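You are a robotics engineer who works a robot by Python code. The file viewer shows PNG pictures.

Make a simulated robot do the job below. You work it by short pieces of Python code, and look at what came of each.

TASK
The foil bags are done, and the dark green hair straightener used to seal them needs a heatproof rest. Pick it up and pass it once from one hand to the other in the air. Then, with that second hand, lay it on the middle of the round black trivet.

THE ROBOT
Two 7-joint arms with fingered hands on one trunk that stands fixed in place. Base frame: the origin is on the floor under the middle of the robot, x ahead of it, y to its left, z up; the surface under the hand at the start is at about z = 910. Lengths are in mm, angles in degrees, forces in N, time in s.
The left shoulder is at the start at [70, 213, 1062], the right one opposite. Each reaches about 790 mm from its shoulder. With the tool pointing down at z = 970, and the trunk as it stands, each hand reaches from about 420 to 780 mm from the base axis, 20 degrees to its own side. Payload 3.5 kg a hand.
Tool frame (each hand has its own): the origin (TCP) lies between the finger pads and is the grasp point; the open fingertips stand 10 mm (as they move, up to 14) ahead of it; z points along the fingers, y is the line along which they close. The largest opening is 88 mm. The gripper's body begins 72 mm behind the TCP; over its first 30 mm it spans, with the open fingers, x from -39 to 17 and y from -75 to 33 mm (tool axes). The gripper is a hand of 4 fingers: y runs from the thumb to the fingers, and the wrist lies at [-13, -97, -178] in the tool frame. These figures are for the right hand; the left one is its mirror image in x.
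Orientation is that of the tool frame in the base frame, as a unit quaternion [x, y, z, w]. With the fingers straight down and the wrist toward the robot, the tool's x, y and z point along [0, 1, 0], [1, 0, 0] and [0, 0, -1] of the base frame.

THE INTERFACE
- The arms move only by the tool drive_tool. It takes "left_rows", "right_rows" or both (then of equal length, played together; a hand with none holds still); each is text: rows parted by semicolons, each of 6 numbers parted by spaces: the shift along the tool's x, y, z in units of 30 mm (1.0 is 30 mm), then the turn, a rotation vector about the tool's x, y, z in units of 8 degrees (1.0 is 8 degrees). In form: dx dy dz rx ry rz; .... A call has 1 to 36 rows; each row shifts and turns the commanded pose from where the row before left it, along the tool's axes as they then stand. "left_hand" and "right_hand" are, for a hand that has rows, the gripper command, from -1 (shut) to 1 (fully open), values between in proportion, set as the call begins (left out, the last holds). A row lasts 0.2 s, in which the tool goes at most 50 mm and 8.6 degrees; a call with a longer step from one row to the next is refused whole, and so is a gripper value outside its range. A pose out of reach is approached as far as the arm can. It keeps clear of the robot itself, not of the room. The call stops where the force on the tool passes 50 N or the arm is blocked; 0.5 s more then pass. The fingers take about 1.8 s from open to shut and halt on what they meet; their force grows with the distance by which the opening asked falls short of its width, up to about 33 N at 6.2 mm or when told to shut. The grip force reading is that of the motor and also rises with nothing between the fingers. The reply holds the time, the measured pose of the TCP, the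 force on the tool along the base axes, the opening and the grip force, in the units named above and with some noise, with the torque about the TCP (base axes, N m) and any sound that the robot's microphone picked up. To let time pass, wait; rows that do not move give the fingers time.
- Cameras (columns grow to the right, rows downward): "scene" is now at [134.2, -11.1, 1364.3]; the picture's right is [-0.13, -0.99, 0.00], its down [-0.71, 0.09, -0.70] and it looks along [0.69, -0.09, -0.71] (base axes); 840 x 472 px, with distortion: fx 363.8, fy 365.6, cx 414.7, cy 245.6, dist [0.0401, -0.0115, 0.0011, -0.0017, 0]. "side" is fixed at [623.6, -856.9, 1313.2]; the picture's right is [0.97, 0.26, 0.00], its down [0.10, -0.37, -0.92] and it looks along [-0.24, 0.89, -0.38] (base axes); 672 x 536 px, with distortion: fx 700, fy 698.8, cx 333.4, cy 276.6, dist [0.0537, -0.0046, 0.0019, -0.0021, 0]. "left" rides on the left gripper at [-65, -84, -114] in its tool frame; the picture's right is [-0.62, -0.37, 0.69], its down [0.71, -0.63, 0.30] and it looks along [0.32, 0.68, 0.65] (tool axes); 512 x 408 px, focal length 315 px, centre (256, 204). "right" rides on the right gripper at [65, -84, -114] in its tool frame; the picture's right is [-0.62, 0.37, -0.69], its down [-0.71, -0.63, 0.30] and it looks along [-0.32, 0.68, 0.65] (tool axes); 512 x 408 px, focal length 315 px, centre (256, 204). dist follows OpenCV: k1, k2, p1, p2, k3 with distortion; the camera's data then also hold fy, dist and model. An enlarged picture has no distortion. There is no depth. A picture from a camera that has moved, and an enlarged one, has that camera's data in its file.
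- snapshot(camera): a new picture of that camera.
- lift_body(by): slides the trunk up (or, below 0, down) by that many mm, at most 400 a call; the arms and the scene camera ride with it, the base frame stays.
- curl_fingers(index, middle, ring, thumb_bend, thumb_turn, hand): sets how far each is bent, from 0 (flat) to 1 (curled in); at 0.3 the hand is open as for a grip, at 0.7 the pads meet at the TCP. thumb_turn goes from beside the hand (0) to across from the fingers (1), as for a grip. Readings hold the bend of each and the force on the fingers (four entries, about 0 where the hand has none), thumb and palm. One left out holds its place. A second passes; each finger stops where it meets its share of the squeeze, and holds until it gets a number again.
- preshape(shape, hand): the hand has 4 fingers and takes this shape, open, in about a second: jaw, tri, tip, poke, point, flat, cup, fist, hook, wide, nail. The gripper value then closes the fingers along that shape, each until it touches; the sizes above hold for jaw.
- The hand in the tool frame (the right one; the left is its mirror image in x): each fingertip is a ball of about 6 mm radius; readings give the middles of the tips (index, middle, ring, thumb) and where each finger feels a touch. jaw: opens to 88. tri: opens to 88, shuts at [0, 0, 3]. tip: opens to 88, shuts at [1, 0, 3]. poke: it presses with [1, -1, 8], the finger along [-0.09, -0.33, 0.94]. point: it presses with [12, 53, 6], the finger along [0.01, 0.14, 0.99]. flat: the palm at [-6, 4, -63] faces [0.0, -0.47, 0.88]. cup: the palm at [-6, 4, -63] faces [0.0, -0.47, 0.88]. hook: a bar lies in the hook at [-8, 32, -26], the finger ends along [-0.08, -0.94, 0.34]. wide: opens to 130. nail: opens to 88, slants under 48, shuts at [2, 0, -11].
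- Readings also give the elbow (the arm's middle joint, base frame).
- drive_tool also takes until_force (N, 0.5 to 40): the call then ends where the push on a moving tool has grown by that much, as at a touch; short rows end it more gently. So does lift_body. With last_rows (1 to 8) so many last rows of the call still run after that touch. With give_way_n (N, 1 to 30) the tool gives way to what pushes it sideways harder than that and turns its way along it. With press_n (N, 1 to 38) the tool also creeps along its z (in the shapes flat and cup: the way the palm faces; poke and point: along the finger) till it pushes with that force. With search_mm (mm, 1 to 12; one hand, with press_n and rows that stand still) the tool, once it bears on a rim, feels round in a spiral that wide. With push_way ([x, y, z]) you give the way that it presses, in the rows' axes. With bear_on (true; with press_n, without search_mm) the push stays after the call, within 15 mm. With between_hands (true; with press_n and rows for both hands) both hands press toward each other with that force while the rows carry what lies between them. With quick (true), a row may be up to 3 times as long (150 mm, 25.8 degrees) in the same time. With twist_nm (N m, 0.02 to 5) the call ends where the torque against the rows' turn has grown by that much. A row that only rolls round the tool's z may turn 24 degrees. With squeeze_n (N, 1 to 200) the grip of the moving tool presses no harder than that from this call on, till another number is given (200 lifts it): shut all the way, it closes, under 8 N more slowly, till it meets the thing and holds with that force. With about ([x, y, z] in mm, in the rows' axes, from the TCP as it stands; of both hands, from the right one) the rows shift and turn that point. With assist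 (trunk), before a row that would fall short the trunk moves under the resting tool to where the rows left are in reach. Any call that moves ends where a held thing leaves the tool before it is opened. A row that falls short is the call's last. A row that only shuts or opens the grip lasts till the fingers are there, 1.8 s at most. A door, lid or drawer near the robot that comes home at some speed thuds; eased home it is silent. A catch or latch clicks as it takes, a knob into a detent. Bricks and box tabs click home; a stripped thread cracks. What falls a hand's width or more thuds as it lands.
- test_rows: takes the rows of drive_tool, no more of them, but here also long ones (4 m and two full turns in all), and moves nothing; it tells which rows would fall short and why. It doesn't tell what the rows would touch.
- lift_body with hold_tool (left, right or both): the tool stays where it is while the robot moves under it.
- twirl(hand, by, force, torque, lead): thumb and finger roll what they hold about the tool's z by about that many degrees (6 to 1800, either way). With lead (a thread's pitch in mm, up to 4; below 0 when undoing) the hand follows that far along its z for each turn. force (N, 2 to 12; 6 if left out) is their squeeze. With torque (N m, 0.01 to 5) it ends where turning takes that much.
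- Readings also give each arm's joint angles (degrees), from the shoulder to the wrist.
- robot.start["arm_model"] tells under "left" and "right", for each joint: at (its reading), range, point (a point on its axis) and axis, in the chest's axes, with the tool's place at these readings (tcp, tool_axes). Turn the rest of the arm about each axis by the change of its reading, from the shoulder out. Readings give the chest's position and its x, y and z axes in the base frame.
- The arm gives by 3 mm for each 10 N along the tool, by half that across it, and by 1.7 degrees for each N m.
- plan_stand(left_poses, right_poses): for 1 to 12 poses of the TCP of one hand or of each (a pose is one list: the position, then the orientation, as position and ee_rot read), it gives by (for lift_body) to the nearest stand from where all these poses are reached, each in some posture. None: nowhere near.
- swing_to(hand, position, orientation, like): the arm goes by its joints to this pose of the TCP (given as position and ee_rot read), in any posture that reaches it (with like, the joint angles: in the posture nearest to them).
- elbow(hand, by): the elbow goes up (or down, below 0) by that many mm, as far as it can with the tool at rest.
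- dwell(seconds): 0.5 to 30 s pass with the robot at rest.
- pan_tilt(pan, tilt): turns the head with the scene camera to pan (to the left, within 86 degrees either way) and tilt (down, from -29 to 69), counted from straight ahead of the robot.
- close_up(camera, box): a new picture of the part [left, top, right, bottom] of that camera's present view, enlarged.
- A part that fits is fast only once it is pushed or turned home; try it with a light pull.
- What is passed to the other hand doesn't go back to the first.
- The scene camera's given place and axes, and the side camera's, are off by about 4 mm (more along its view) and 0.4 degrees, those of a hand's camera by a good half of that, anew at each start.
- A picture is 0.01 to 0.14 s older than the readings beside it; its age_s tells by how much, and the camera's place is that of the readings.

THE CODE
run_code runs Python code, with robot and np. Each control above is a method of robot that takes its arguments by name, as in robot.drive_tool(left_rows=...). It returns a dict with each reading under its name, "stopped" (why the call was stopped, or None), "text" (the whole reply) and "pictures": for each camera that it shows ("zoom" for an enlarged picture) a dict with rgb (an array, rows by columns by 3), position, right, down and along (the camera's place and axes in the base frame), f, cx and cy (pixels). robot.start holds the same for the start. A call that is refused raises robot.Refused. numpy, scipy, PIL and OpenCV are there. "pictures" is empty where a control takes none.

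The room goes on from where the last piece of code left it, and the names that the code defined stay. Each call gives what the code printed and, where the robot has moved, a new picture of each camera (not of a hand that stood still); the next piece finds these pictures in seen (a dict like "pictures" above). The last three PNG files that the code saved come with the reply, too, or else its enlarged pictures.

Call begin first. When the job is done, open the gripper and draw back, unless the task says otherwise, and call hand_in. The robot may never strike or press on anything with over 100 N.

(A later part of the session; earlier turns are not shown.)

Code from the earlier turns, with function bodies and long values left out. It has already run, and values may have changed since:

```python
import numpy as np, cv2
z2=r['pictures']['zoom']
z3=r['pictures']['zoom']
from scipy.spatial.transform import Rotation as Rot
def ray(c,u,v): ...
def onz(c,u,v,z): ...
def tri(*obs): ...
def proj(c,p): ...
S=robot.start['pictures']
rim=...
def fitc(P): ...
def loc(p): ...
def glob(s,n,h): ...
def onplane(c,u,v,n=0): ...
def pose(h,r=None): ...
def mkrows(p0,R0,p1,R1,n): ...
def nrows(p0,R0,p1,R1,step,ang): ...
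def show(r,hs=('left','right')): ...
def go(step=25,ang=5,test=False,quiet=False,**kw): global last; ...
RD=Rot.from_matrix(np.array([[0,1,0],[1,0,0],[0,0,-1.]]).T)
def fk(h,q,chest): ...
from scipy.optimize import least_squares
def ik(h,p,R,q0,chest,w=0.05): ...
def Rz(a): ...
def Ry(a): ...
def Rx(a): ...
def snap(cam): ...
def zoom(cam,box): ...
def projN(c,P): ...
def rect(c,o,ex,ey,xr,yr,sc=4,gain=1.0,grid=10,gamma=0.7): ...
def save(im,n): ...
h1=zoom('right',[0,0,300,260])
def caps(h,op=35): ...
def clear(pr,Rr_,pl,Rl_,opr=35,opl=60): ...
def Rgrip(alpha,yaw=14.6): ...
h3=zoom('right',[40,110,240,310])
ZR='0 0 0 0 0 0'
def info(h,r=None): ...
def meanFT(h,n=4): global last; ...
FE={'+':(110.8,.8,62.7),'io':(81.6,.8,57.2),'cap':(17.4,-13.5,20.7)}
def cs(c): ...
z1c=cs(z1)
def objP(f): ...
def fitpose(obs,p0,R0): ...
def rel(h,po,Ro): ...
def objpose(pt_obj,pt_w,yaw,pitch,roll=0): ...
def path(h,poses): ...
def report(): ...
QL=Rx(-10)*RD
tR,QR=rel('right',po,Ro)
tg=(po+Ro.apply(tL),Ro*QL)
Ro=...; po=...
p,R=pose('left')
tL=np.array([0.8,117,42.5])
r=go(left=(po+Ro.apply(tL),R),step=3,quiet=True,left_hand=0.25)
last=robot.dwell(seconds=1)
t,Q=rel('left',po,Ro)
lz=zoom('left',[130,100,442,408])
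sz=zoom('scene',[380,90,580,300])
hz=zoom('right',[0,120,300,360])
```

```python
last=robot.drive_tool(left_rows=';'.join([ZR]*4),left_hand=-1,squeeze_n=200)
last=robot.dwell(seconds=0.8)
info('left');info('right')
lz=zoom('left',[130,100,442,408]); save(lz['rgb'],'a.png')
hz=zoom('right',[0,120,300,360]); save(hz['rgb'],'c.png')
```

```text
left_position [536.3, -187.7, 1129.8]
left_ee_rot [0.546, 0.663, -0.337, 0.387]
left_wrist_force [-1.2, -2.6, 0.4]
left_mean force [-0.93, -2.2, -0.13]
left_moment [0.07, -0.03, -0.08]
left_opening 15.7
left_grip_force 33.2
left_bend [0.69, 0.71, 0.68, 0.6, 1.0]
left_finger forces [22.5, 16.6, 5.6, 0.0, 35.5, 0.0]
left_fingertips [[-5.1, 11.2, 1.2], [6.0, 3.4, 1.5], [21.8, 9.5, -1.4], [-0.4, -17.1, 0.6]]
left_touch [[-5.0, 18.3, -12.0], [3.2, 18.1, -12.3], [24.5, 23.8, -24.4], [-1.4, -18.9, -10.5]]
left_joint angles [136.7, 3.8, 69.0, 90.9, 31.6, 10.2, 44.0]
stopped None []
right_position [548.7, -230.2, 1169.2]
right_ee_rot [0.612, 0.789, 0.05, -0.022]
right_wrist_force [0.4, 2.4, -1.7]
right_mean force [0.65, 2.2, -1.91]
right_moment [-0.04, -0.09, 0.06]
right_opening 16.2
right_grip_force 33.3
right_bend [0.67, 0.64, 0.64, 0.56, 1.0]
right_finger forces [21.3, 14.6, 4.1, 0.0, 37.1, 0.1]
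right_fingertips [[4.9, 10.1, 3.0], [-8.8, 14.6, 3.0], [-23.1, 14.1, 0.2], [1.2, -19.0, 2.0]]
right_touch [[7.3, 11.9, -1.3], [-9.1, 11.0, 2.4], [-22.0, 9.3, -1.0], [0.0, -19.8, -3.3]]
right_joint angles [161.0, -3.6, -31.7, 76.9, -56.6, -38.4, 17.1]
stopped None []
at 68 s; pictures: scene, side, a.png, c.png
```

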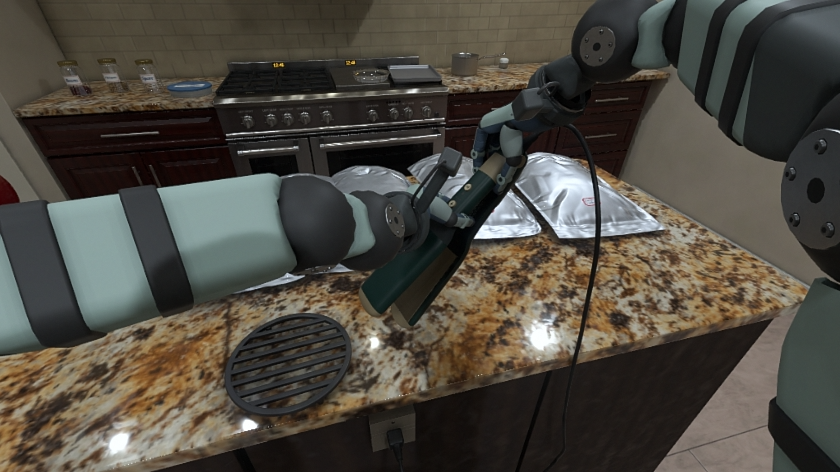

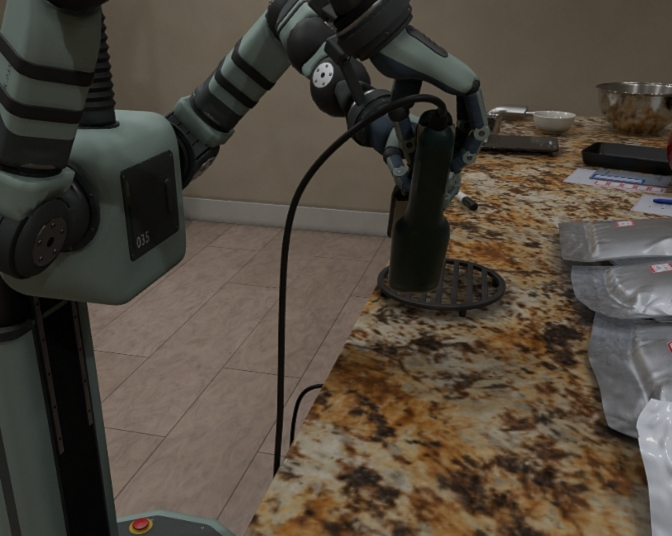

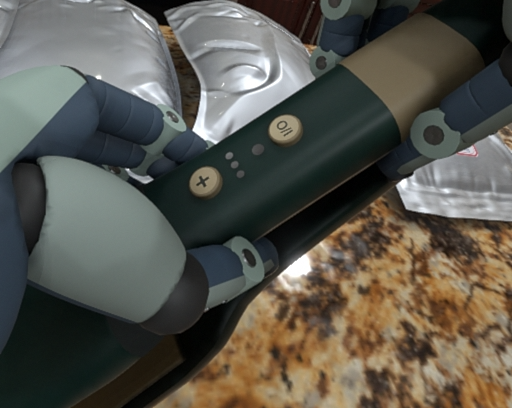

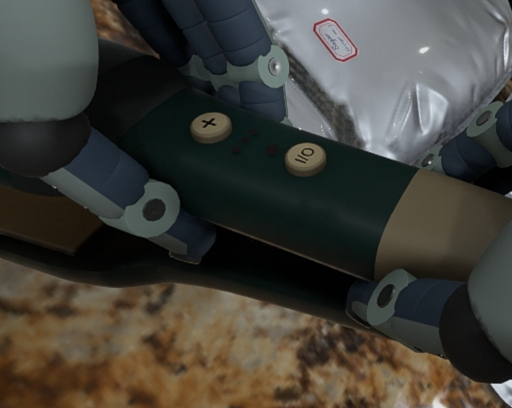

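```python
last=robot.drive_tool(right_rows=';'.join([ZR]*4),right_hand=-1,squeeze_n=5)
last=robot.dwell(seconds=0.6);show(last);print(last['left_mean force'],last['right_mean force'])
last=robot.drive_tool(right_rows=';'.join([ZR]*5),right_hand=0.45)
print(meanFT('left',2))
info('left');show(last,('right',))
lz=zoom('left',[130,100,442,408]); save(lz['rgb'],'a.png')
sz=zoom('scene',[340,70,620,340]); save(sz['rgb'],'b.png')
hz=zoom('right',[0,120,300,360]); save(hz['rgb'],'c.png')
```

```text
t 69.9 stopped None
left [ 536.  -186.5 1129.1] [0.547, 0.663, -0.337, 0.385] F [-0.3, -2.3, -0.5] M [0.05, 0.0, -0.05] open 15.6 grip 33.0 ff [19.6, 9.9, 7.6, 0.1, 37.2, 0.1] q [136.8, 3.9, 68.9, 90.9, 31.6, 9.9, 43.9]
right [ 548.6 -230.1 1169.6] [0.614, 0.788, 0.049, -0.021] F [1.2, 1.5, -0.8] M [-0.05, -0.05, -0.01] open 19.3 grip 4.9 ff [4.2, 3.4, 0.8, 0.0, 6.9, 0.1] q [161.1, -3.6, -31.7, 76.8, -56.6, -38.5, 17.3]
[-0.45, -2.42, 0.1] [0.3, 2.1, -0.6]
([0.05, -0.17, -0.26], [-0.06, -0.055, -0.035])
left_position [536.3, -186.7, 1129.4]
left_ee_rot [0.546, 0.663, -0.337, 0.386]
left_wrist_force [0.1, 0.3, 0.5]
left_mean force [0.21, -0.07, -0.2]
left_moment [-0.08, -0.05, -0.02]
left_opening 13.6
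left_grip_force 32.7
left_bend [0.68, 0.72, 0.7, 0.6, 1.0]
left_finger forces [23.6, 10.2, 4.1, 0.0, 35.7, 0.1]
left_fingertips [[-4.3, 10.7, 1.8], [9.5, 1.6, 1.5], [23.1, 7.4, -0.9], [-1.0, -15.6, 1.4]]
left_touch [[-5.8, 18.3, -10.9], [13.7, 18.2, -16.7], [23.1, 22.9, -23.1], [-1.6, -18.7, -11.6]]
left_joint angles [136.7, 3.8, 68.9, 90.9, 31.6, 10.1, 44.0]
stopped None []
t 74.5 stopped None
right [ 549.  -229.3 1170.3] [0.613, 0.788, 0.05, -0.02] F [0.6, 0.8, 0.2] M [0.0, -0.05, 0.03] open 64.8 grip 0.2 ff [0.0, 0.0, 0.0, 0.0, 0.0, 0.1] q [161.3, -4.0, -31.8, 77.4, -56.5, -38.0, 17.1]
at 74 s; pictures: scene, right, side, a.png, b.png, c.png
```

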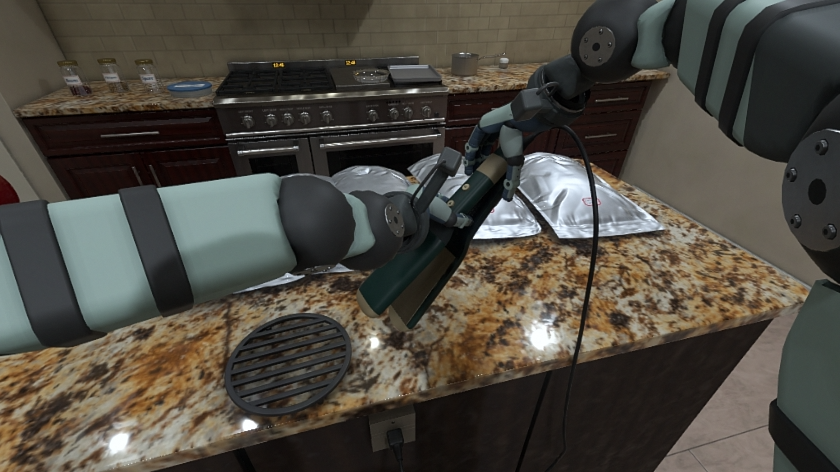

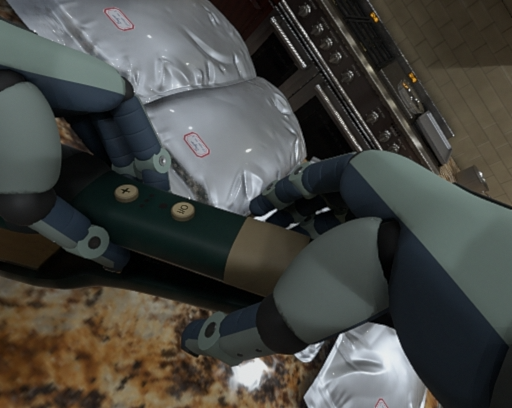

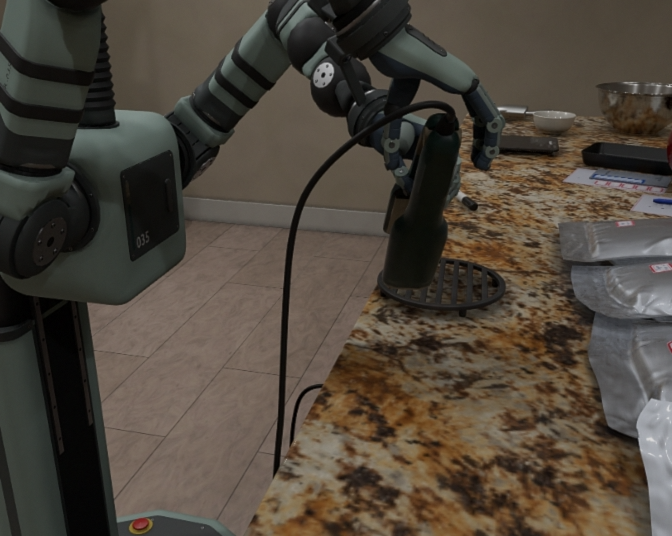

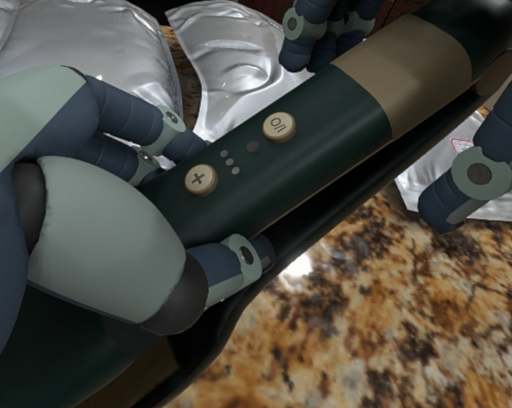

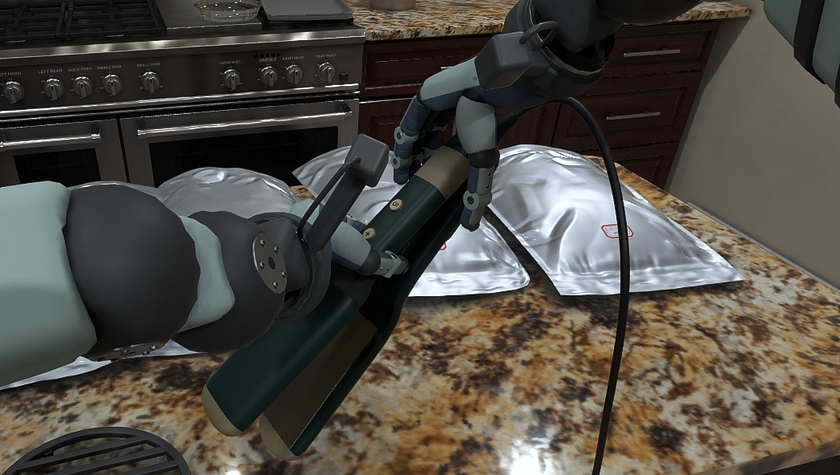

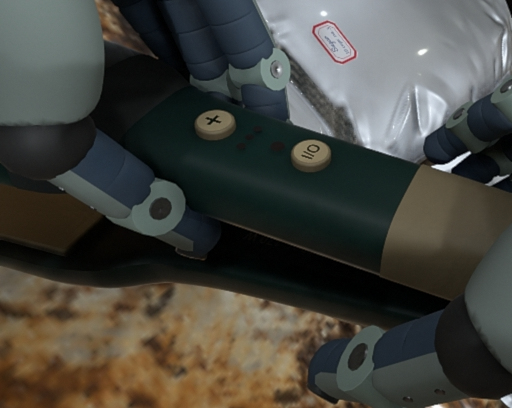

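```python
p,R=pose('right')
tg=(p+[8,0,105],R)
print(go(right=tg,test=True))
r=go(right=(p+[3,0,40],R),step=5,until_force=3,right_hand=0.6)
if r['stopped'] is None: r=go(right=tg,step=10,until_force=3)
print(meanFT('left',2));info('left')
sz=zoom('scene',[340,20,680,340]); save(sz['rgb'],'b.png')
```

```text
every row is in reach
right fingertips at the last pose, as now bent (base frame): [[591.0, -214.0, 1273.0], [596.0, -229.0, 1272.0], [599.0, -242.0, 1273.0], [519.0, -238.0, 1268.0]]
t 76.7 stopped None
right [ 551.4 -229.5 1209.1] [0.613, 0.788, 0.05, -0.02] F [0.1, -0.9, -0.2] M [0.01, 0.01, 0.02] open 71.0 grip 0.1 ff [0.0, 0.0, 0.1, 0.0, 0.0, 0.1] q [161.0, 0.8, -27.1, 66.4, -57.0, -47.0, 22.5]
t 79.9 stopped None
right [ 557.4 -229.1 1275.3] [0.613, 0.788, 0.05, -0.02] F [1.3, -0.3, 0.1] M [-0.02, -0.01, 0.0] open 71.0 grip 0.0 ff [0.1, 0.0, 0.1, 0.1, 0.0, 0.1] q [155.2, 11.2, -7.3, 41.2, -50.5, -71.1, 27.4]
([-0.16, -0.22, 0.32], [-0.05, -0.045, -0.02])
left_position [536.3, -186.8, 1129.4]
left_ee_rot [0.546, 0.663, -0.337, 0.386]
left_wrist_force [0.4, -0.6, 1.2]
left_mean force [-0.35, -0.08, 0.07]
left_moment [-0.05, -0.06, 0.0]
left_opening 14.7
left_grip_force 33.0
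left_bend [0.69, 0.72, 0.7, 0.6, 1.0]
left_finger forces [21.4, 14.0, 5.2, 0.1, 34.9, 0.1]
left_fingertips [[-4.9, 10.2, 0.6], [7.3, 1.4, 1.1], [23.1, 7.4, -0.9], [-1.2, -15.3, 1.2]]
left_touch [[-5.9, 18.2, -11.4], [4.6, 17.6, -15.6], [24.8, 25.4, -27.8], [-0.6, -18.8, -12.5]]
left_joint angles [136.7, 3.9, 68.9, 90.9, 31.6, 10.1, 44.0]
stopped None []
at 81 s; pictures: scene, right, side, b.png
```

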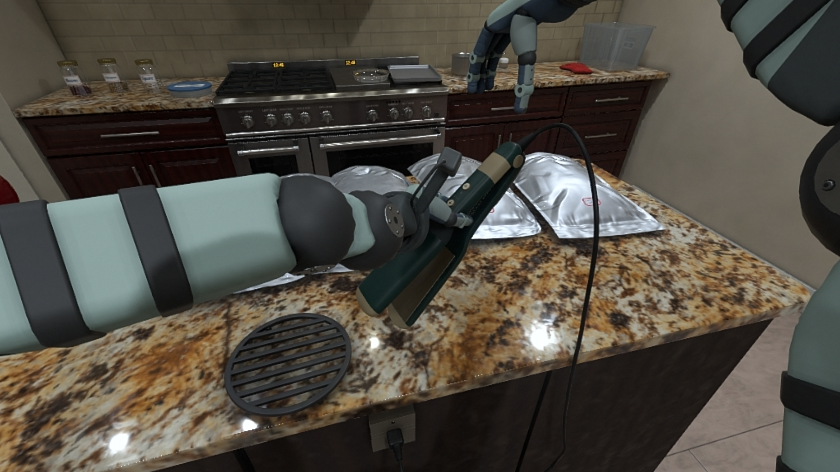

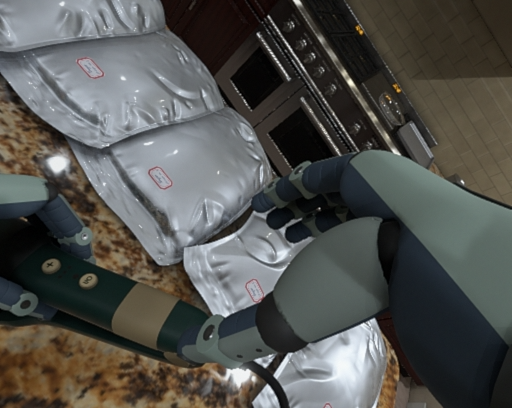

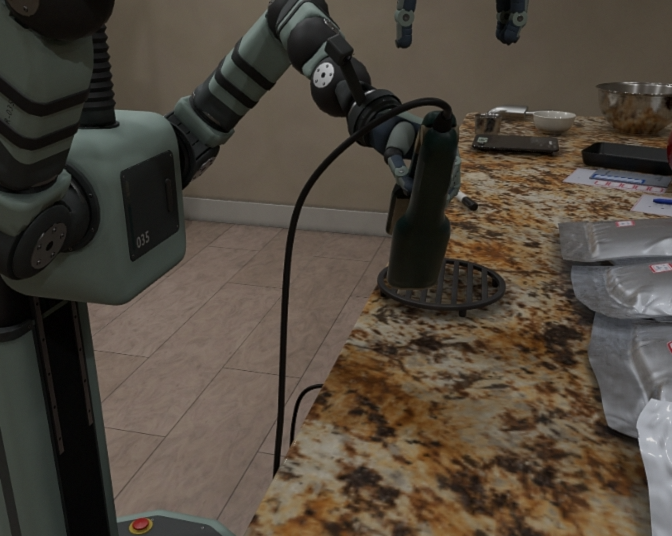

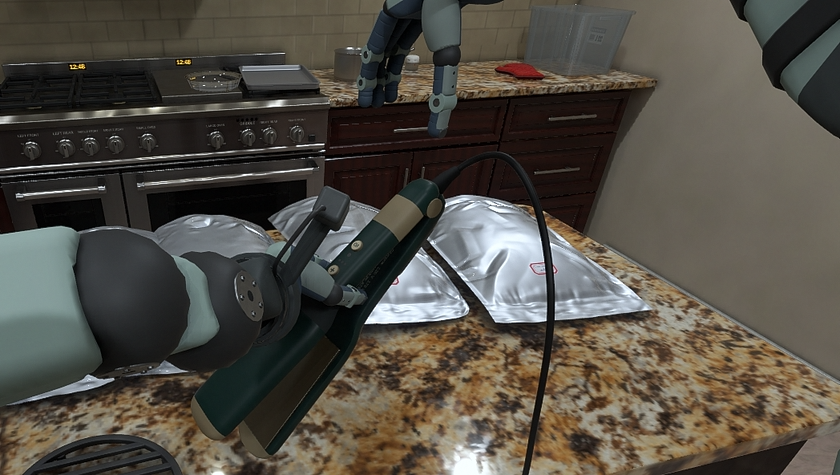

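```python
hz=zoom('right',[0,190,260,408]); save(hz['rgb'],'a.png')
lz=zoom('left',[170,60,512,408]); save(lz['rgb'],'c.png')
sz=zoom('scene',[340,110,560,340]); save(sz['rgb'],'b.png')
tg=([480,-430,1260.],RD)
print(go(right=tg,test=True))
r=go(right=tg,step=25)
```

```text
every row is in reach
right fingertips at the last pose, as now bent (base frame): [[521.0, -425.0, 1257.0], [521.0, -439.0, 1257.0], [522.0, -453.0, 1260.0], [438.0, -430.0, 1257.0]]
t 83.2 stopped None
right [ 480.5 -429.3 1260.1] [0.707, 0.707, 0.0, 0.0] F [-0.7, 1.1, -0.3] M [0.0, 0.0, -0.01] open 71.0 grip 0.1 ff [0.0, 0.0, 0.2, 0.0, 0.0, 0.0] q [164.1, 20.8, -33.0, 44.6, -58.4, -72.8, 21.4]
at 83 s; pictures: scene, right, side, a.png, c.png, b.png
```

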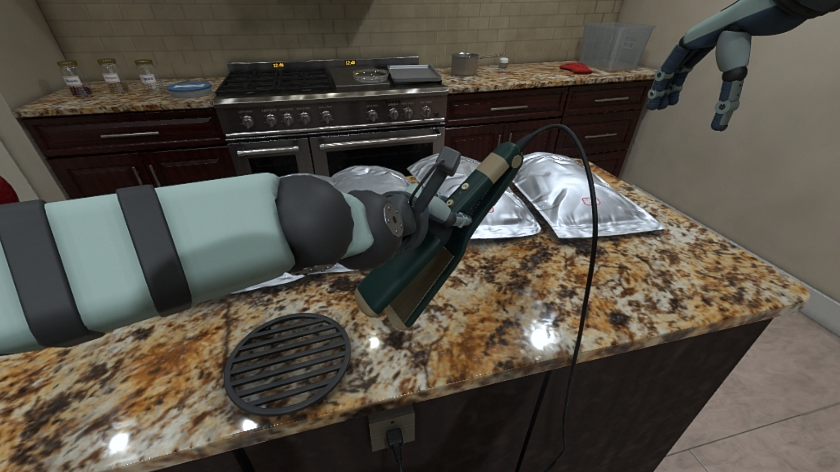

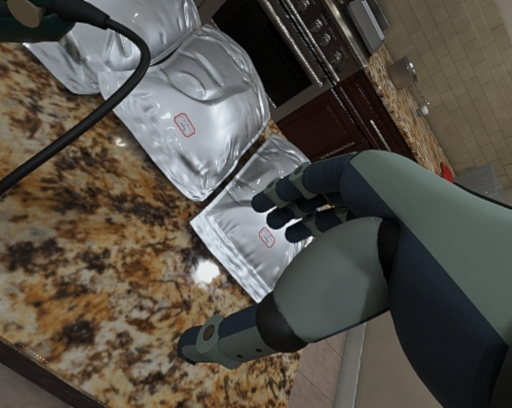

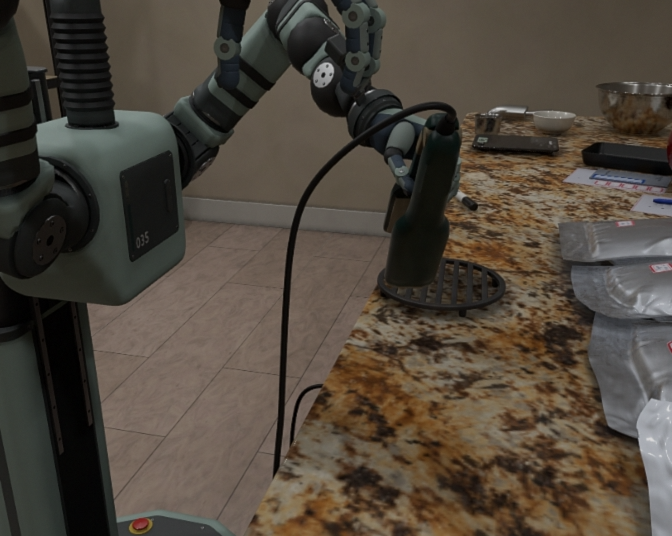

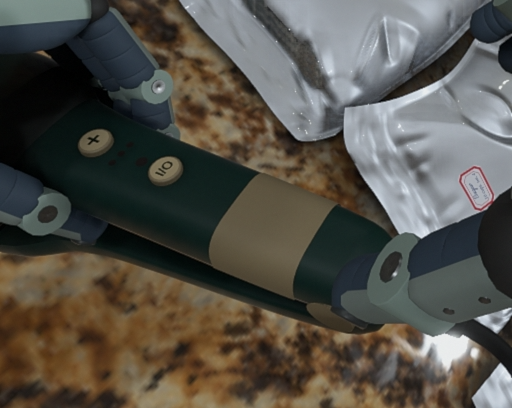

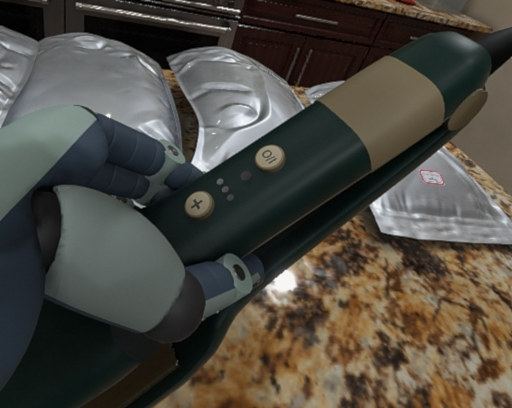

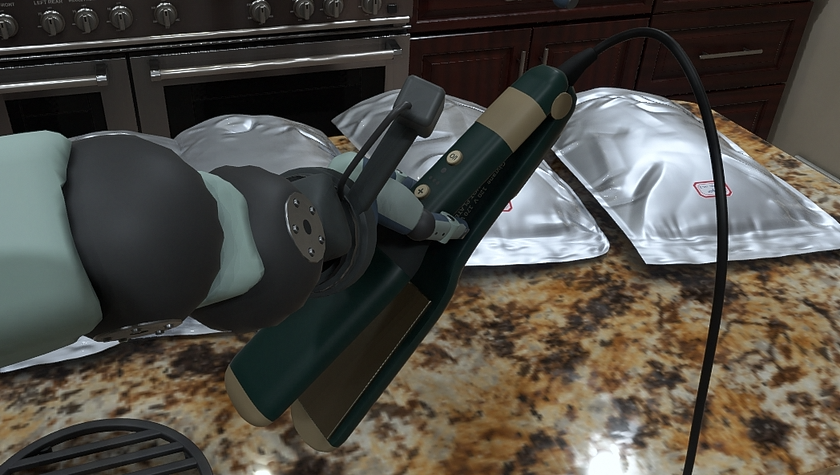

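```python
FE['c2']=(164.5,-23,19.5)
po,Ro=fitpose([(hz,'+',94,141,2),(hz,'io',166,170,2),(lz,'+',198,204,2),(lz,'io',269,157,2),(lz,'cap',469,110,1.5),(lz,'c2',177,362,1.5),(cs(sz),'+',422,190,1),(cs(sz),'io',454,157,1),(cs(sz),'cap',562,104,1),(cs(sz),'c2',431,302,1),(cs(sz),'c1',327,439,1)],po,Ro)
report();tL,QL=rel('left',po,Ro);print(tL,(QL*RD.inv()).as_euler('ZXY',degrees=True))
p_,R_=objpose([0,150,0],[531,-40,1060],8,0,0)
tg=(p_+R_.apply(tL),R_*QL);print(tg[0],go(left=tg,test=True,step=6,ang=2))
r=go(left=tg,step=6,ang=2)
po,Ro=p_,R_
last=robot.pan_tilt(pan=3,tilt=45)
print(meanFT('left',2));info('left')
lz=zoom('left',[170,60,512,408]); save(lz['rgb'],'c.png')
```

```text
res [3.3 3.3 3.1 3.1 1.6 4.  2.7 1.2 3.1 1.7 0.5]
[ 558.2 -287.1 1194.8] [ 13.6 -48.5   0.7] tip [511.3 -93.3 978.7]
[  0.8 116.5  32.8] [ -0.5 -13.1   2.9]
[ 536.5  -73.  1092.8] every row is in reach
left fingertips at the last pose, as now bent (base frame): [[548.0, -75.0, 1092.0], [536.0, -64.0, 1089.0], [540.0, -49.0, 1089.0], [522.0, -75.0, 1094.0]]
t 88.6 stopped None
left [ 536.7  -71.7 1091.1] [0.656, 0.745, -0.097, 0.072] F [0.2, -0.5, 0.1] M [-0.09, -0.03, -0.02] open 13.5 grip 33.4 ff [20.0, 5.4, 5.9, 0.0, 33.1, 0.1] q [149.8, -7.1, 52.6, 75.4, 47.5, -33.0, 13.1]
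([-0.31, -0.02, -0.02], [-0.07, 0.03, -0.045])
left_position [536.5, -71.9, 1091.2]
left_ee_rot [0.656, 0.745, -0.098, 0.072]
left_wrist_force [0.0, 0.3, 0.1]
left_mean force [-0.92, -0.19, 0.16]
left_moment [-0.08, 0.04, -0.04]
left_opening 10.8
left_grip_force 23.8
left_bend [0.73, 0.74, 0.71, 0.61, 1.0]
left_finger forces [13.0, 1.6, 5.6, 0.0, 21.3, 0.0]
left_fingertips [[-5.5, 3.3, -1.0], [9.2, -4.5, -2.2], [22.7, 4.8, -2.0], [-1.2, -8.8, -1.0]]
left_touch [[-7.1, 19.3, -28.6], [12.3, 20.1, -28.7], [28.1, 24.0, -34.4], [0.0, -15.7, -18.8]]
left_joint angles [149.8, -7.2, 52.6, 75.3, 47.5, -33.1, 13.0]
stopped None []
at 91 s; pictures: scene, left, side, c.png
```

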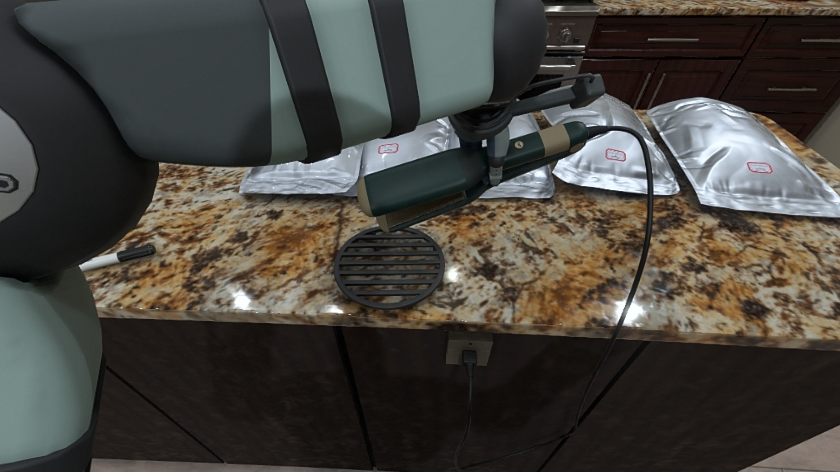

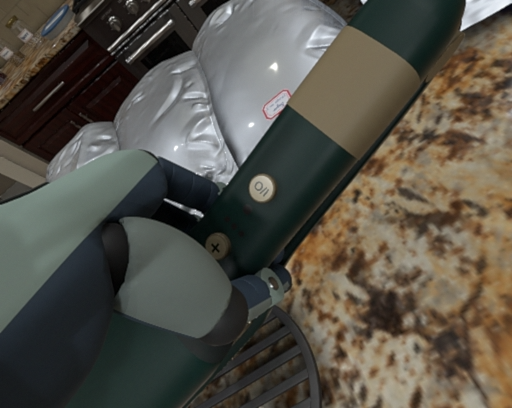

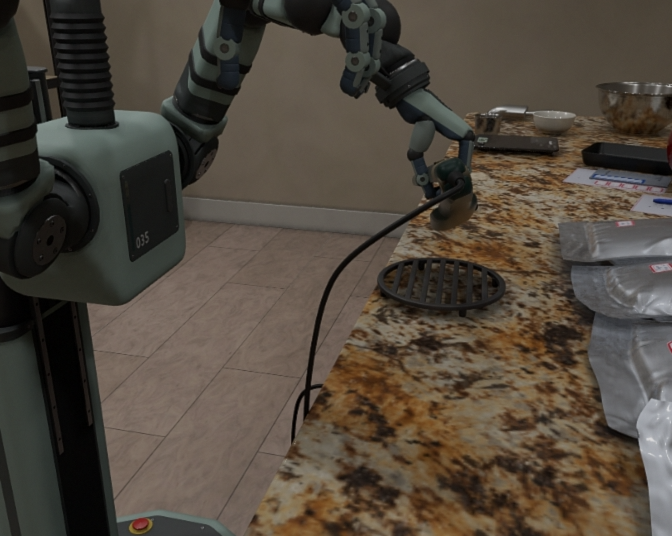

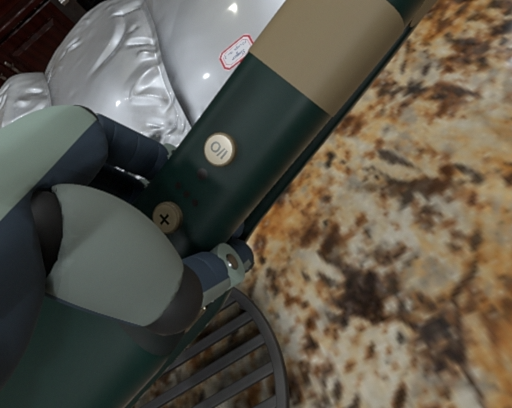

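```python
lf=snap('left'); 
lz2=zoom('left',[160,170,320,320]); 
g=lambda im,ga=0.6:(255*(im/255.)**ga).astype(np.uint8)
save(g(lz2['rgb']),'a.png')
sz=zoom('scene',[345,90,625,250]); save(g(sz['rgb']),'b.png')
dz=zoom('side',[385,110,505,240]); save(g(dz['rgb']),'c.png')
```

```text
at 93 s; pictures: a.png, b.png, c.png
```

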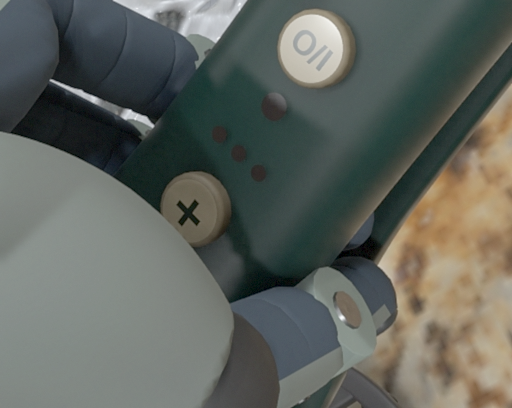

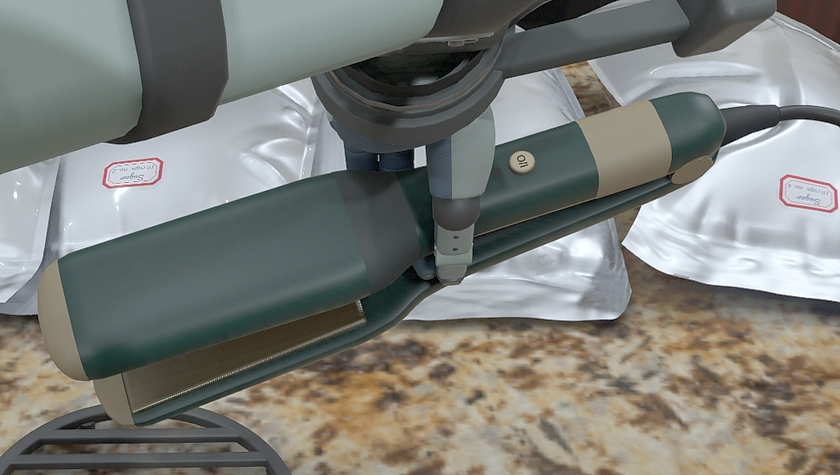

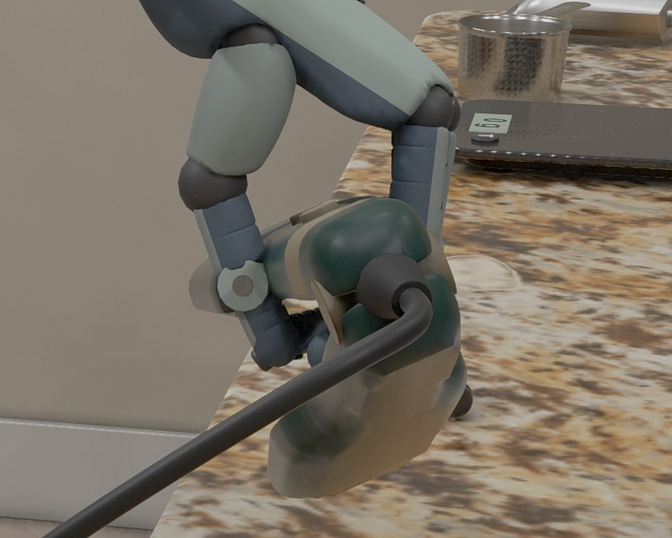

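```python
po,Ro=fitpose([(lz2,'+',189,210,2),(lz2,'io',313,48,2),(cs(sz),'io',522,160,1),(cs(sz),'cap',692,170,1),(cs(sz),'c2',364,320,1),(cs(sz),'c1',132,413,1)],po,Ro)
report();tL,QL=rel('left',po,Ro);print(tL,(QL*RD.inv()).as_euler('ZXY',degrees=True))
print('tips',[tL+QL.apply(x) for x in last['left_fingertips']])
print('+ in tool',QL.inv().apply(objP(FE['+'])-tL))
def overlay(c,po,Ro,gam=0.6):
    im=g(c['rgb'],gam).copy()
    for k,f in FE.items():
        u=proj(c,po+Ro.apply(objP(f)));cv2.circle(im,(int(u[0]),int(u[1])),3,(255,0,0),-1)
    for L in ([(165,-28,15),(285,-28,15),(297,0,13),(285,29,15),(165,29,15),(165,-28,15)],[(5,0,22),(297,0,13)]):
        U=np.array([proj(c,po+Ro.apply(objP(f))) for f in L]).astype(np.int32);cv2.polylines(im,[U],False,(0,255,255),1)
    return im
save(overlay(dz,po,Ro),'a.png');save(overlay(cs(sz),po,Ro),'b.png')
# trivet
for z in (924,927,930):
    print(z,fitc([onz(cs(z3),u,v,z) for u,v in rim]),fitc([onz(S['left'],u,v,z) for u,v in [(352,225),(360,185),(385,148),(430,122),(480,112),(370,282),(410,308),(470,322)]]))
p_,R_=objpose([0,150,0],[531,68,927],4,0,0)
q,e=ik('left',p_+R_.apply(tL),R_*QL,np.array(last['left_joint angles']),np.array(last['chest position']));print(p_+R_.apply(tL),q,e,fk('left',q,np.array(last['chest position']))[2][3:])
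```

```text
res [ 2.6  1.3  5.1  3.1 11.  10.8]
[ 543.9 -192.1 1112.2] [27.9 -8.4 52.9] tip [ 411.6   67.6 1073. ]
[ 33.9 111.5  36.8] [-16.9  12.  -44.1]
tips [array([ 33.8, 105.3,  38.6]), array([ 32. , 121.8,  37.2]), array([ 42. , 131.2,  46.2]), array([ 27.2, 113.5,  31.2])]
+ in tool [ -4.7  -3.4 -41.6]
924 (array([536.6,  70.7]), np.float64(91.24631796687409), np.float64(0.9991574809816847)) (array([531.6,  69.9]), np.float64(91.85378476405498), np.float64(1.3542033077146418))
927 (array([533.8,  70.1]), np.float64(90.62460787397886), np.float64(0.9923496852906057)) (array([530.3,  70. ]), np.float64(90.9184101737896), np.float64(1.3404130499986424))
930 (array([531.1,  69.6]), np.float64(90.00289778108427), np.float64(0.9855418895994842)) (array([529.1,  70.1]), np.float64(89.98303558352384), np.float64(1.3266227922826894))
[567.5  32.  963.8] [133.6   4.9  43.1 119.8  45.7  60.   -2.1] 0.001680554648412235 [[ 299.2  217.  1250.9]
 [ 351.1   69.1 1091.7]
 [ 379.    74.9 1025.2]
 [ 432.4   64.4 1016.9]]
at 93 s; pictures: a.png, b.png
```

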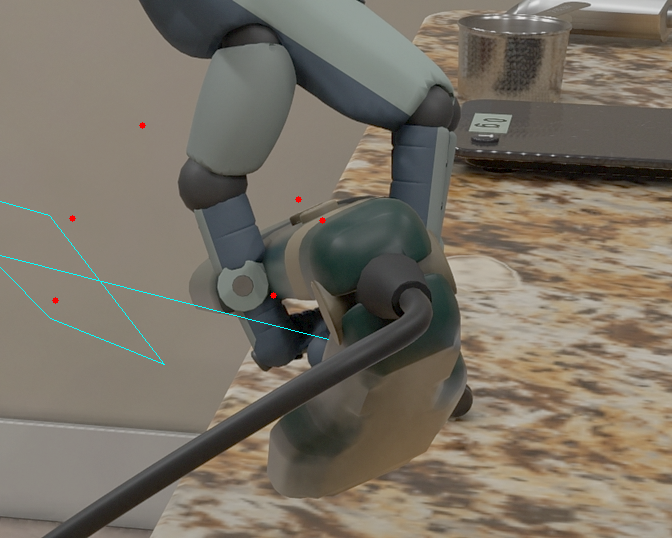

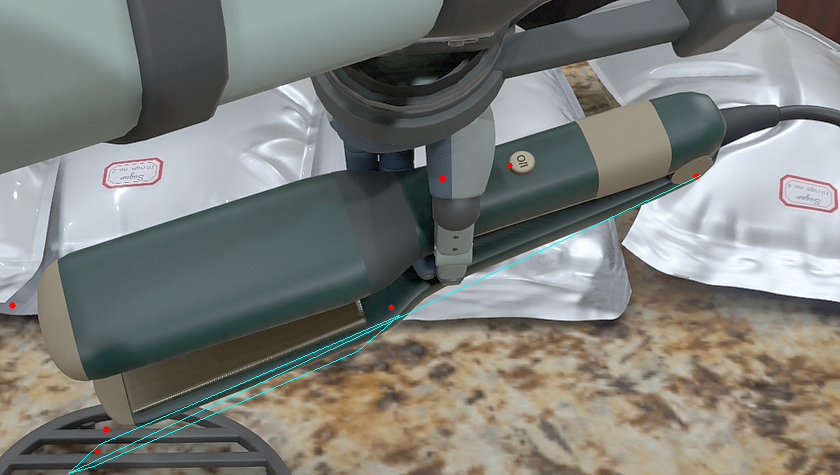

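```python
print([proj(z2,glob(*FE[k]))-np.array(uv) for k,uv in (('+',(301,224)),('io',(307,261)))], proj(z2,glob(*FE['c2']))-[246,240])
print('relief end',loc(tri((z1c,675,167),(h1,284,386),(h3,366,362))[0]),tri((z1c,675,167),(h1,284,386),(h3,366,362))[1])
dd=np.mean([np.array(uv)-proj(z2,glob(*FE[k])) for k,uv in (('+',(301,224)),('io',(307,261)))],0)
def cd(c):
    c=dict(c);k=c['f']/1279.9;c['cx']=c['cx']+dd[0]*k;c['cy']=c['cy']+dd[1]*k;return c
UP={'+','io','uptip'}
def fitpose2(obs,p0,R0,free=True):
    hp=np.array([0,17.4,20.7])
    def f(x):
        R=Rot.from_rotvec(x[3:6])*R0;res=[]
        for c,k,u,v,w in obs:
            q=objP(FE[k])
            if k in UP: q=hp+Rx(x[6]).apply(q-hp)
            P=p0+x[:3]+R.apply(q);o,d=ray(c,u,v);e=(P-o)-d*((P-o)@d);res+=list(e*w)
        return res+[x[6]*(0.05 if free else 100),0,0]
    s=least_squares(f,np.zeros(7));R=Rot.from_rotvec(s.x[3:6])*R0
    print('res',np.linalg.norm(s.fun.reshape(-1,3),axis=1),'hinge',s.x[6])
    return p0+s.x[:3],R
p0,R0=objpose([0,116,30],pose('left')[0],8,-15,-20)
obs=[(lz2,'+',189,210,2),(lz2,'io',313,48,2),(cs(sz),'io',522,160,1),(cs(sz),'cap',692,170,1),(cs(sz),'c2',364,320,1),(cs(sz),'c1',132,413,1),(cd(dz),'cap',326,312,1),(cd(dz),'io',317,208,1)]
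for fr in (False,True):
    po,Ro=fitpose2(obs,p0,R0,fr);report()
tL,QL=rel('left',po,Ro);print(tL,(QL*RD.inv()).as_euler('ZXY',degrees=True))
print('tips',[tL+QL.apply(x) for x in last['left_fingertips']])
save(overlay(cd(dz),po,Ro),'a.png');save(overlay(cs(sz),po,Ro),'b.png')
```

```text
[array([-4.9, -3.8]), array([-6. , -3.8])] [-1.7 -0.6]
relief end [-25.9   1.7   9.6] [1.0, 0.8, 1.1]
res [ 4.4  1.9  4.3  3.5 13.4  8.7  7.   5.4  0.2] hinge -0.0018569743776309926
[ 548.6 -190.4 1108.2] [29.9 -6.5 48.4] tip [ 406.6   65.4 1078.7]
res [0.9 0.7 1.6 1.1 0.9 0.2 0.8 1.1 0. ] hinge 0.288038351524
[ 574.1 -188.4 1126.4] [  7.  -24.4 -25.3] tip [ 538.5   79.2 1009.8]
[-13.3 124.   25.8] [-4.1 10.  28.5]
tips [array([-10.3, 118.5,  24.2]), array([-15.6, 132.5,  31.4]), array([ -6.5, 146. ,  29.2]), array([-20.7, 122.4,  30.6])]
at 93 s; pictures: a.png, b.png
```

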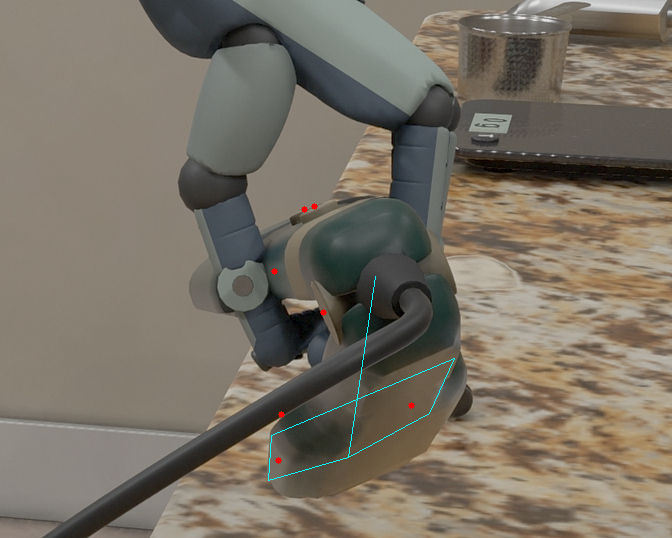

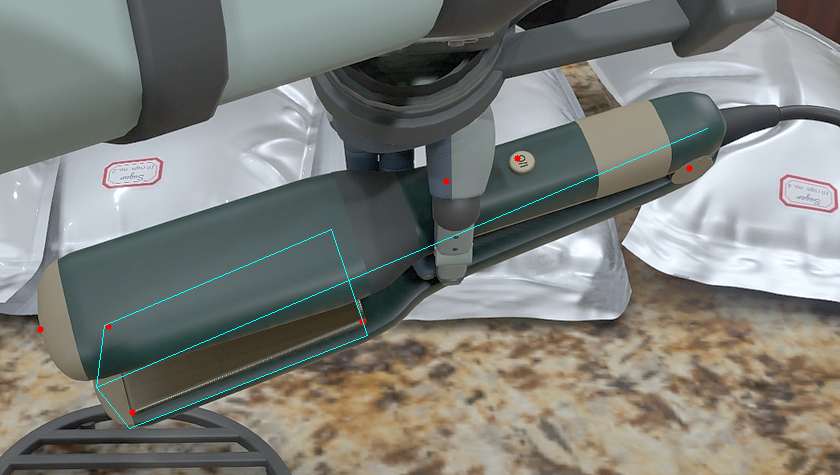

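```python
b0,b1=onz(cs(z3),160,263,927),onz(cs(z3),552,205,927);print(b0,b1,np.degrees(np.arctan2(-(b0-b1)[0],(b0-b1)[1])))
TC=np.array([531,70,927.])
ch=np.array(last['chest position']);qL=np.array(last['left_joint angles'])
for yaw in (-15,0,14):
  for dz_ in (0,100,200):
    for hh in (0,70):
        p_,R_=objpose([0,150,0],TC+[0,0,hh],yaw,0,0)
        q,e=ik('left',p_+R_.apply(tL),R_*QL,qL,ch+[0,0,dz_]);print(yaw,dz_,hh,p_+R_.apply(tL),q,round(e,1),fk('left',q,ch+[0,0,dz_])[2][3])
p_,R_=objpose([0,150,0],TC+[0,0,70],14,0,0)
print(go(left=(p_+R_.apply(tL),R_*QL),test=True,step=6,ang=2))
```

```text
[528.5 150.4 927. ] [539.4 -11.2 927. ] 3.858097689569426
-15 0 0 [511.4  48.3 952.8] [135.   -6.   43.2  75.6  56.2 -43.2 -32.2] 0.0 [ 291.2  160.9 1253.8]
-15 0 70 [ 511.4   48.3 1022.8] [142.  -10.1  37.9  67.9  56.7 -56.6 -37.5] 0.0 [ 265.1  141.9 1275. ]
-15 100 0 [511.4  48.3 952.8] [122.9  -4.2  44.7  79.6  54.  -28.5 -27.7] 0.0 [ 327.4  169.6 1304.5]
-15 100 70 [ 511.4   48.3 1022.8] [131.7  -5.1  44.1  77.7  55.4 -38.4 -30.3] 0.0 [ 302.4  165.3 1341.3]
-15 200 0 [511.4  48.3 952.8] [108.3  -4.6  44.5  75.2  53.  -16.7 -28.5] 0.0 [ 354.8  167.5 1334.7]
-15 200 70 [ 511.4   48.3 1022.8] [118.8  -4.1  44.7  79.2  53.6 -24.6 -27.4] 0.0 [ 337.1  169.8 1385.6]
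0 0 0 [517.7  44.  952.8] [133.5 -10.   39.9  69.5  58.8 -48.2 -21.4] 0.0 [ 294.2  142.  1244.2]
0 0 70 [ 517.7   44.  1022.8] [141.  -15.1  31.   62.8  54.7 -63.5 -24.1] 0.0 [ 266.4  120.3 1265.4]
0 100 0 [517.7  44.  952.8] [121.2  -7.1  43.6  73.4  57.8 -32.6 -16.9] 0.0 [ 329.7  155.  1295. ]
0 100 70 [ 517.7   44.  1022.8] [130.1  -8.7  41.6  71.6  58.5 -43.  -19.6] 0.0 [ 305.3  147.9 1331.9]
0 200 0 [517.7  44.  952.8] [106.3  -7.2  44.4  68.6  57.3 -20.6 -17.7] 0.0 [ 355.   154.5 1324.4]
0 200 70 [ 517.7   44.  1022.8] [117.   -6.9  43.9  72.9  57.5 -28.6 -16.5] 0.0 [ 338.9  155.9 1375.8]
14 0 0 [524.4  41.5 952.8] [132.1 -13.8  35.   63.8  59.5 -54.4 -11. ] 0.0 [ 296.   124.9 1234.3]
14 0 70 [ 524.4   41.5 1022.8] [140.9 -18.9  22.2  60.7  45.  -70.9  -5.4] 0.0 [ 265.1  105.7 1259.4]
14 100 0 [524.4  41.5 952.8] [119.7 -10.   41.1  67.5  60.2 -37.6  -6.9] 0.0 [ 330.9  141.4 1285.9]
14 100 70 [ 524.4   41.5 1022.8] [128.6 -12.1  37.8  65.7  60.2 -48.6  -9.6] 0.0 [ 307.2  132.  1322.3]
14 200 0 [524.4  41.5 952.8] [104.7  -9.8  42.7  62.1  60.  -25.5  -7.6] 0.0 [ 354.1  141.8 1315.1]
14 200 70 [ 524.4   41.5 1022.8] [115.5  -9.6  41.8  66.9  60.1 -33.5  -6.5] 0.0 [ 339.6  142.9 1366.8]
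left hand would fall short: row 19, 20, 21, 22, 23 (row 19: the arm would meet the robot's body; short by 6.0 mm and 2.0 degrees; the last pose is in reach with the trunk moved by 50.0 mm; with assist the robot looks for a place from which the rows are in reach)
left fingertips at the last pose, as now bent (base frame): [[529.0, 38.0, 1021.0], [520.0, 49.0, 1032.0], [525.0, 65.0, 1029.0], [517.0, 40.0, 1030.0]]
at 93 s; pictures: scene, side
```

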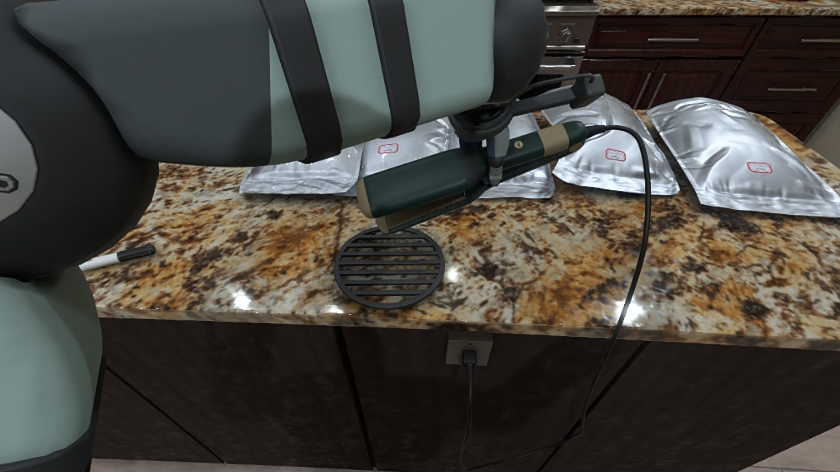

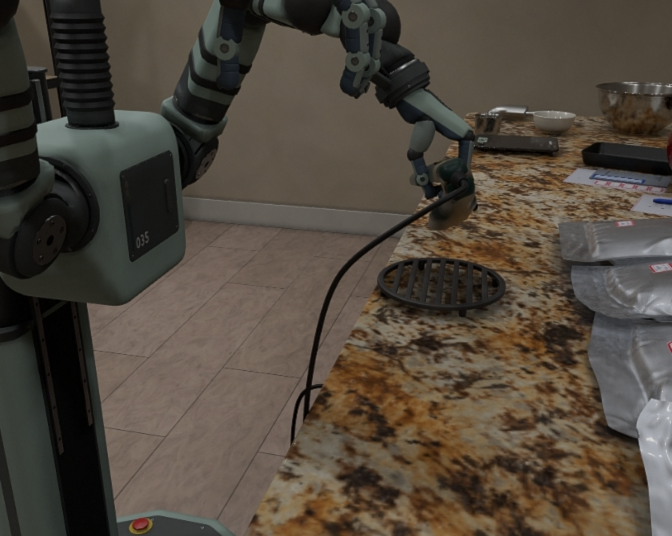

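```python
last=robot.lift_body(by=70,hold_tool='both');show(last)
YAW=-10
p_,R_=objpose([0,150,0],TC+[0,0,70],YAW,0,0)
tg=(p_+R_.apply(tL),R_*QL)
txt=go(left=tg,test=True,step=6,ang=2);print(txt)
if txt.startswith('every'):
    r=go(left=tg,step=6,ang=2,until_force=6)
    po,Ro=p_,R_
    info('left')
```

```text
t 94.6 stopped None
left [ 536.9  -72.3 1091.2] [0.657, 0.745, -0.098, 0.07] F [-0.7, 0.1, -0.2] M [-0.07, 0.01, -0.01] open 10.2 grip 23.1 ff [9.3, 1.5, 6.3, 0.0, 20.3, 0.0] q [144.0, -5.4, 53.6, 84.9, 45.9, -21.0, 18.0]
right [ 480.2 -430.4 1260.2] [0.707, 0.707, -0.001, 0.001] F [0.4, -0.4, 0.1] M [0.01, 0.01, 0.0] open 71.0 grip 0.1 ff [0.0, 0.0, 0.1, 0.0, 0.1, 0.0] q [161.2, 8.3, -56.0, 66.6, -67.1, -46.1, 15.7]
every row is in reach
left fingertips at the last pose, as now bent (base frame): [[516.0, 42.0, 1021.0], [512.0, 55.0, 1032.0], [523.0, 68.0, 1029.0], [505.0, 48.0, 1030.0]]
t 100.7 stopped None
left [ 513.5   47.7 1025. ] [0.749, 0.611, -0.083, -0.243] F [-0.1, -0.3, 0.8] M [-0.09, 0.03, 0.03] open 8.3 grip 22.9 ff [14.9, 5.4, 3.8, 0.1, 24.2, 0.0] q [140.2, -9.8, 34.0, 78.5, 42.5, -48.5, -19.1]
left_position [513.5, 47.7, 1025.0]
left_ee_rot [0.749, 0.611, -0.083, -0.243]
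left_wrist_force [-0.1, -0.3, 0.8]
left_moment [-0.09, 0.03, 0.03]
left_opening 8.3
left_grip_force 22.9
left_bend [0.72, 0.76, 0.71, 0.62, 1.0]
left_finger forces [14.9, 5.4, 3.8, 0.1, 24.2, 0.0]
left_fingertips [[-3.9, 4.9, 1.0], [8.1, -6.7, -2.6], [23.3, 5.2, -1.5], [-0.3, -9.7, -0.5]]
left_touch [[-6.6, 18.7, -32.5], [10.1, 19.3, -30.7], [28.3, 22.2, -33.0], [-0.3, -16.1, -18.5]]
left_joint angles [140.2, -9.8, 34.0, 78.5, 42.5, -48.5, -19.1]
left joints allow a turn about the tool's z of [70.0, -10.0]
stopped None []
at 101 s; pictures: scene, left, side
```

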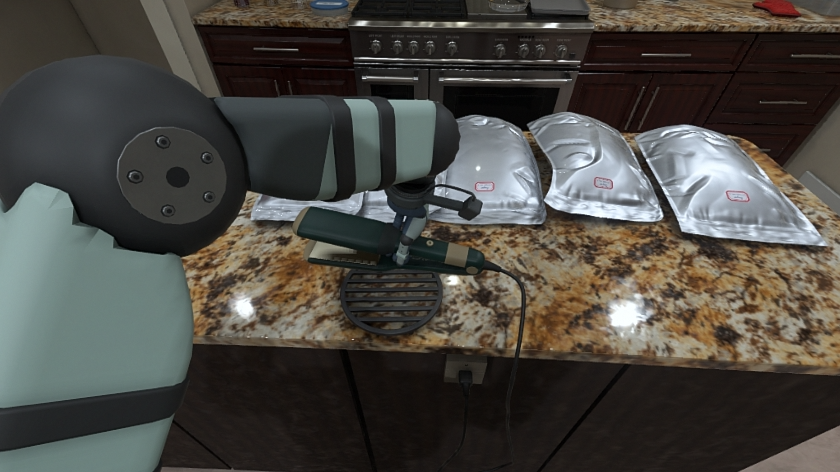

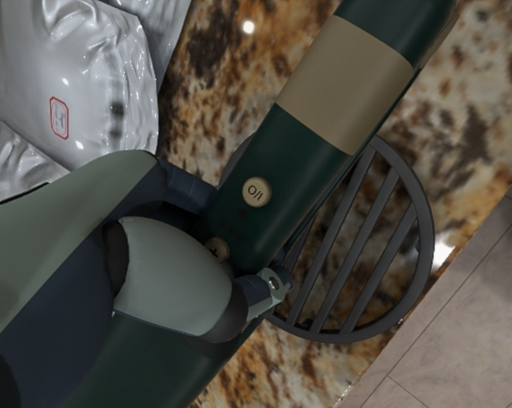

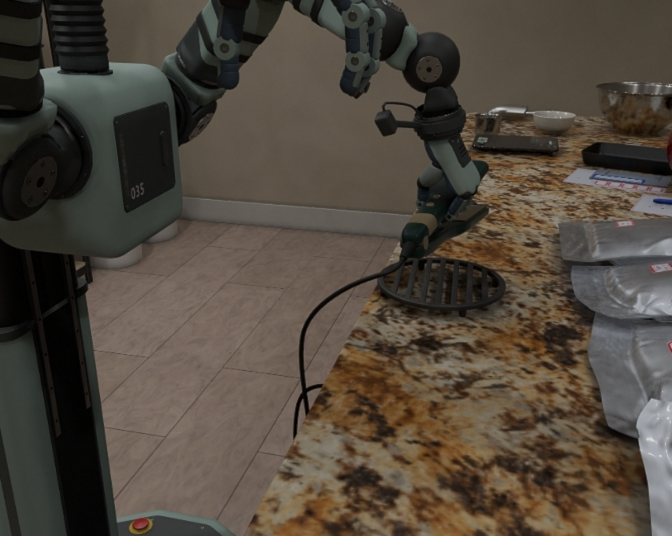

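```python
lz2=zoom('left',[160,140,340,300]); save(overlay(lz2,po,Ro),'a.png')
sz=zoom('scene',[280,190,520,345]); save(overlay(cs(sz),po,Ro,0.75),'b.png')
dz=zoom('side',[365,150,525,320]); save(overlay(cd(dz),po,Ro),'c.png')
```

```text
at 102 s; pictures: a.png, b.png, c.png
```

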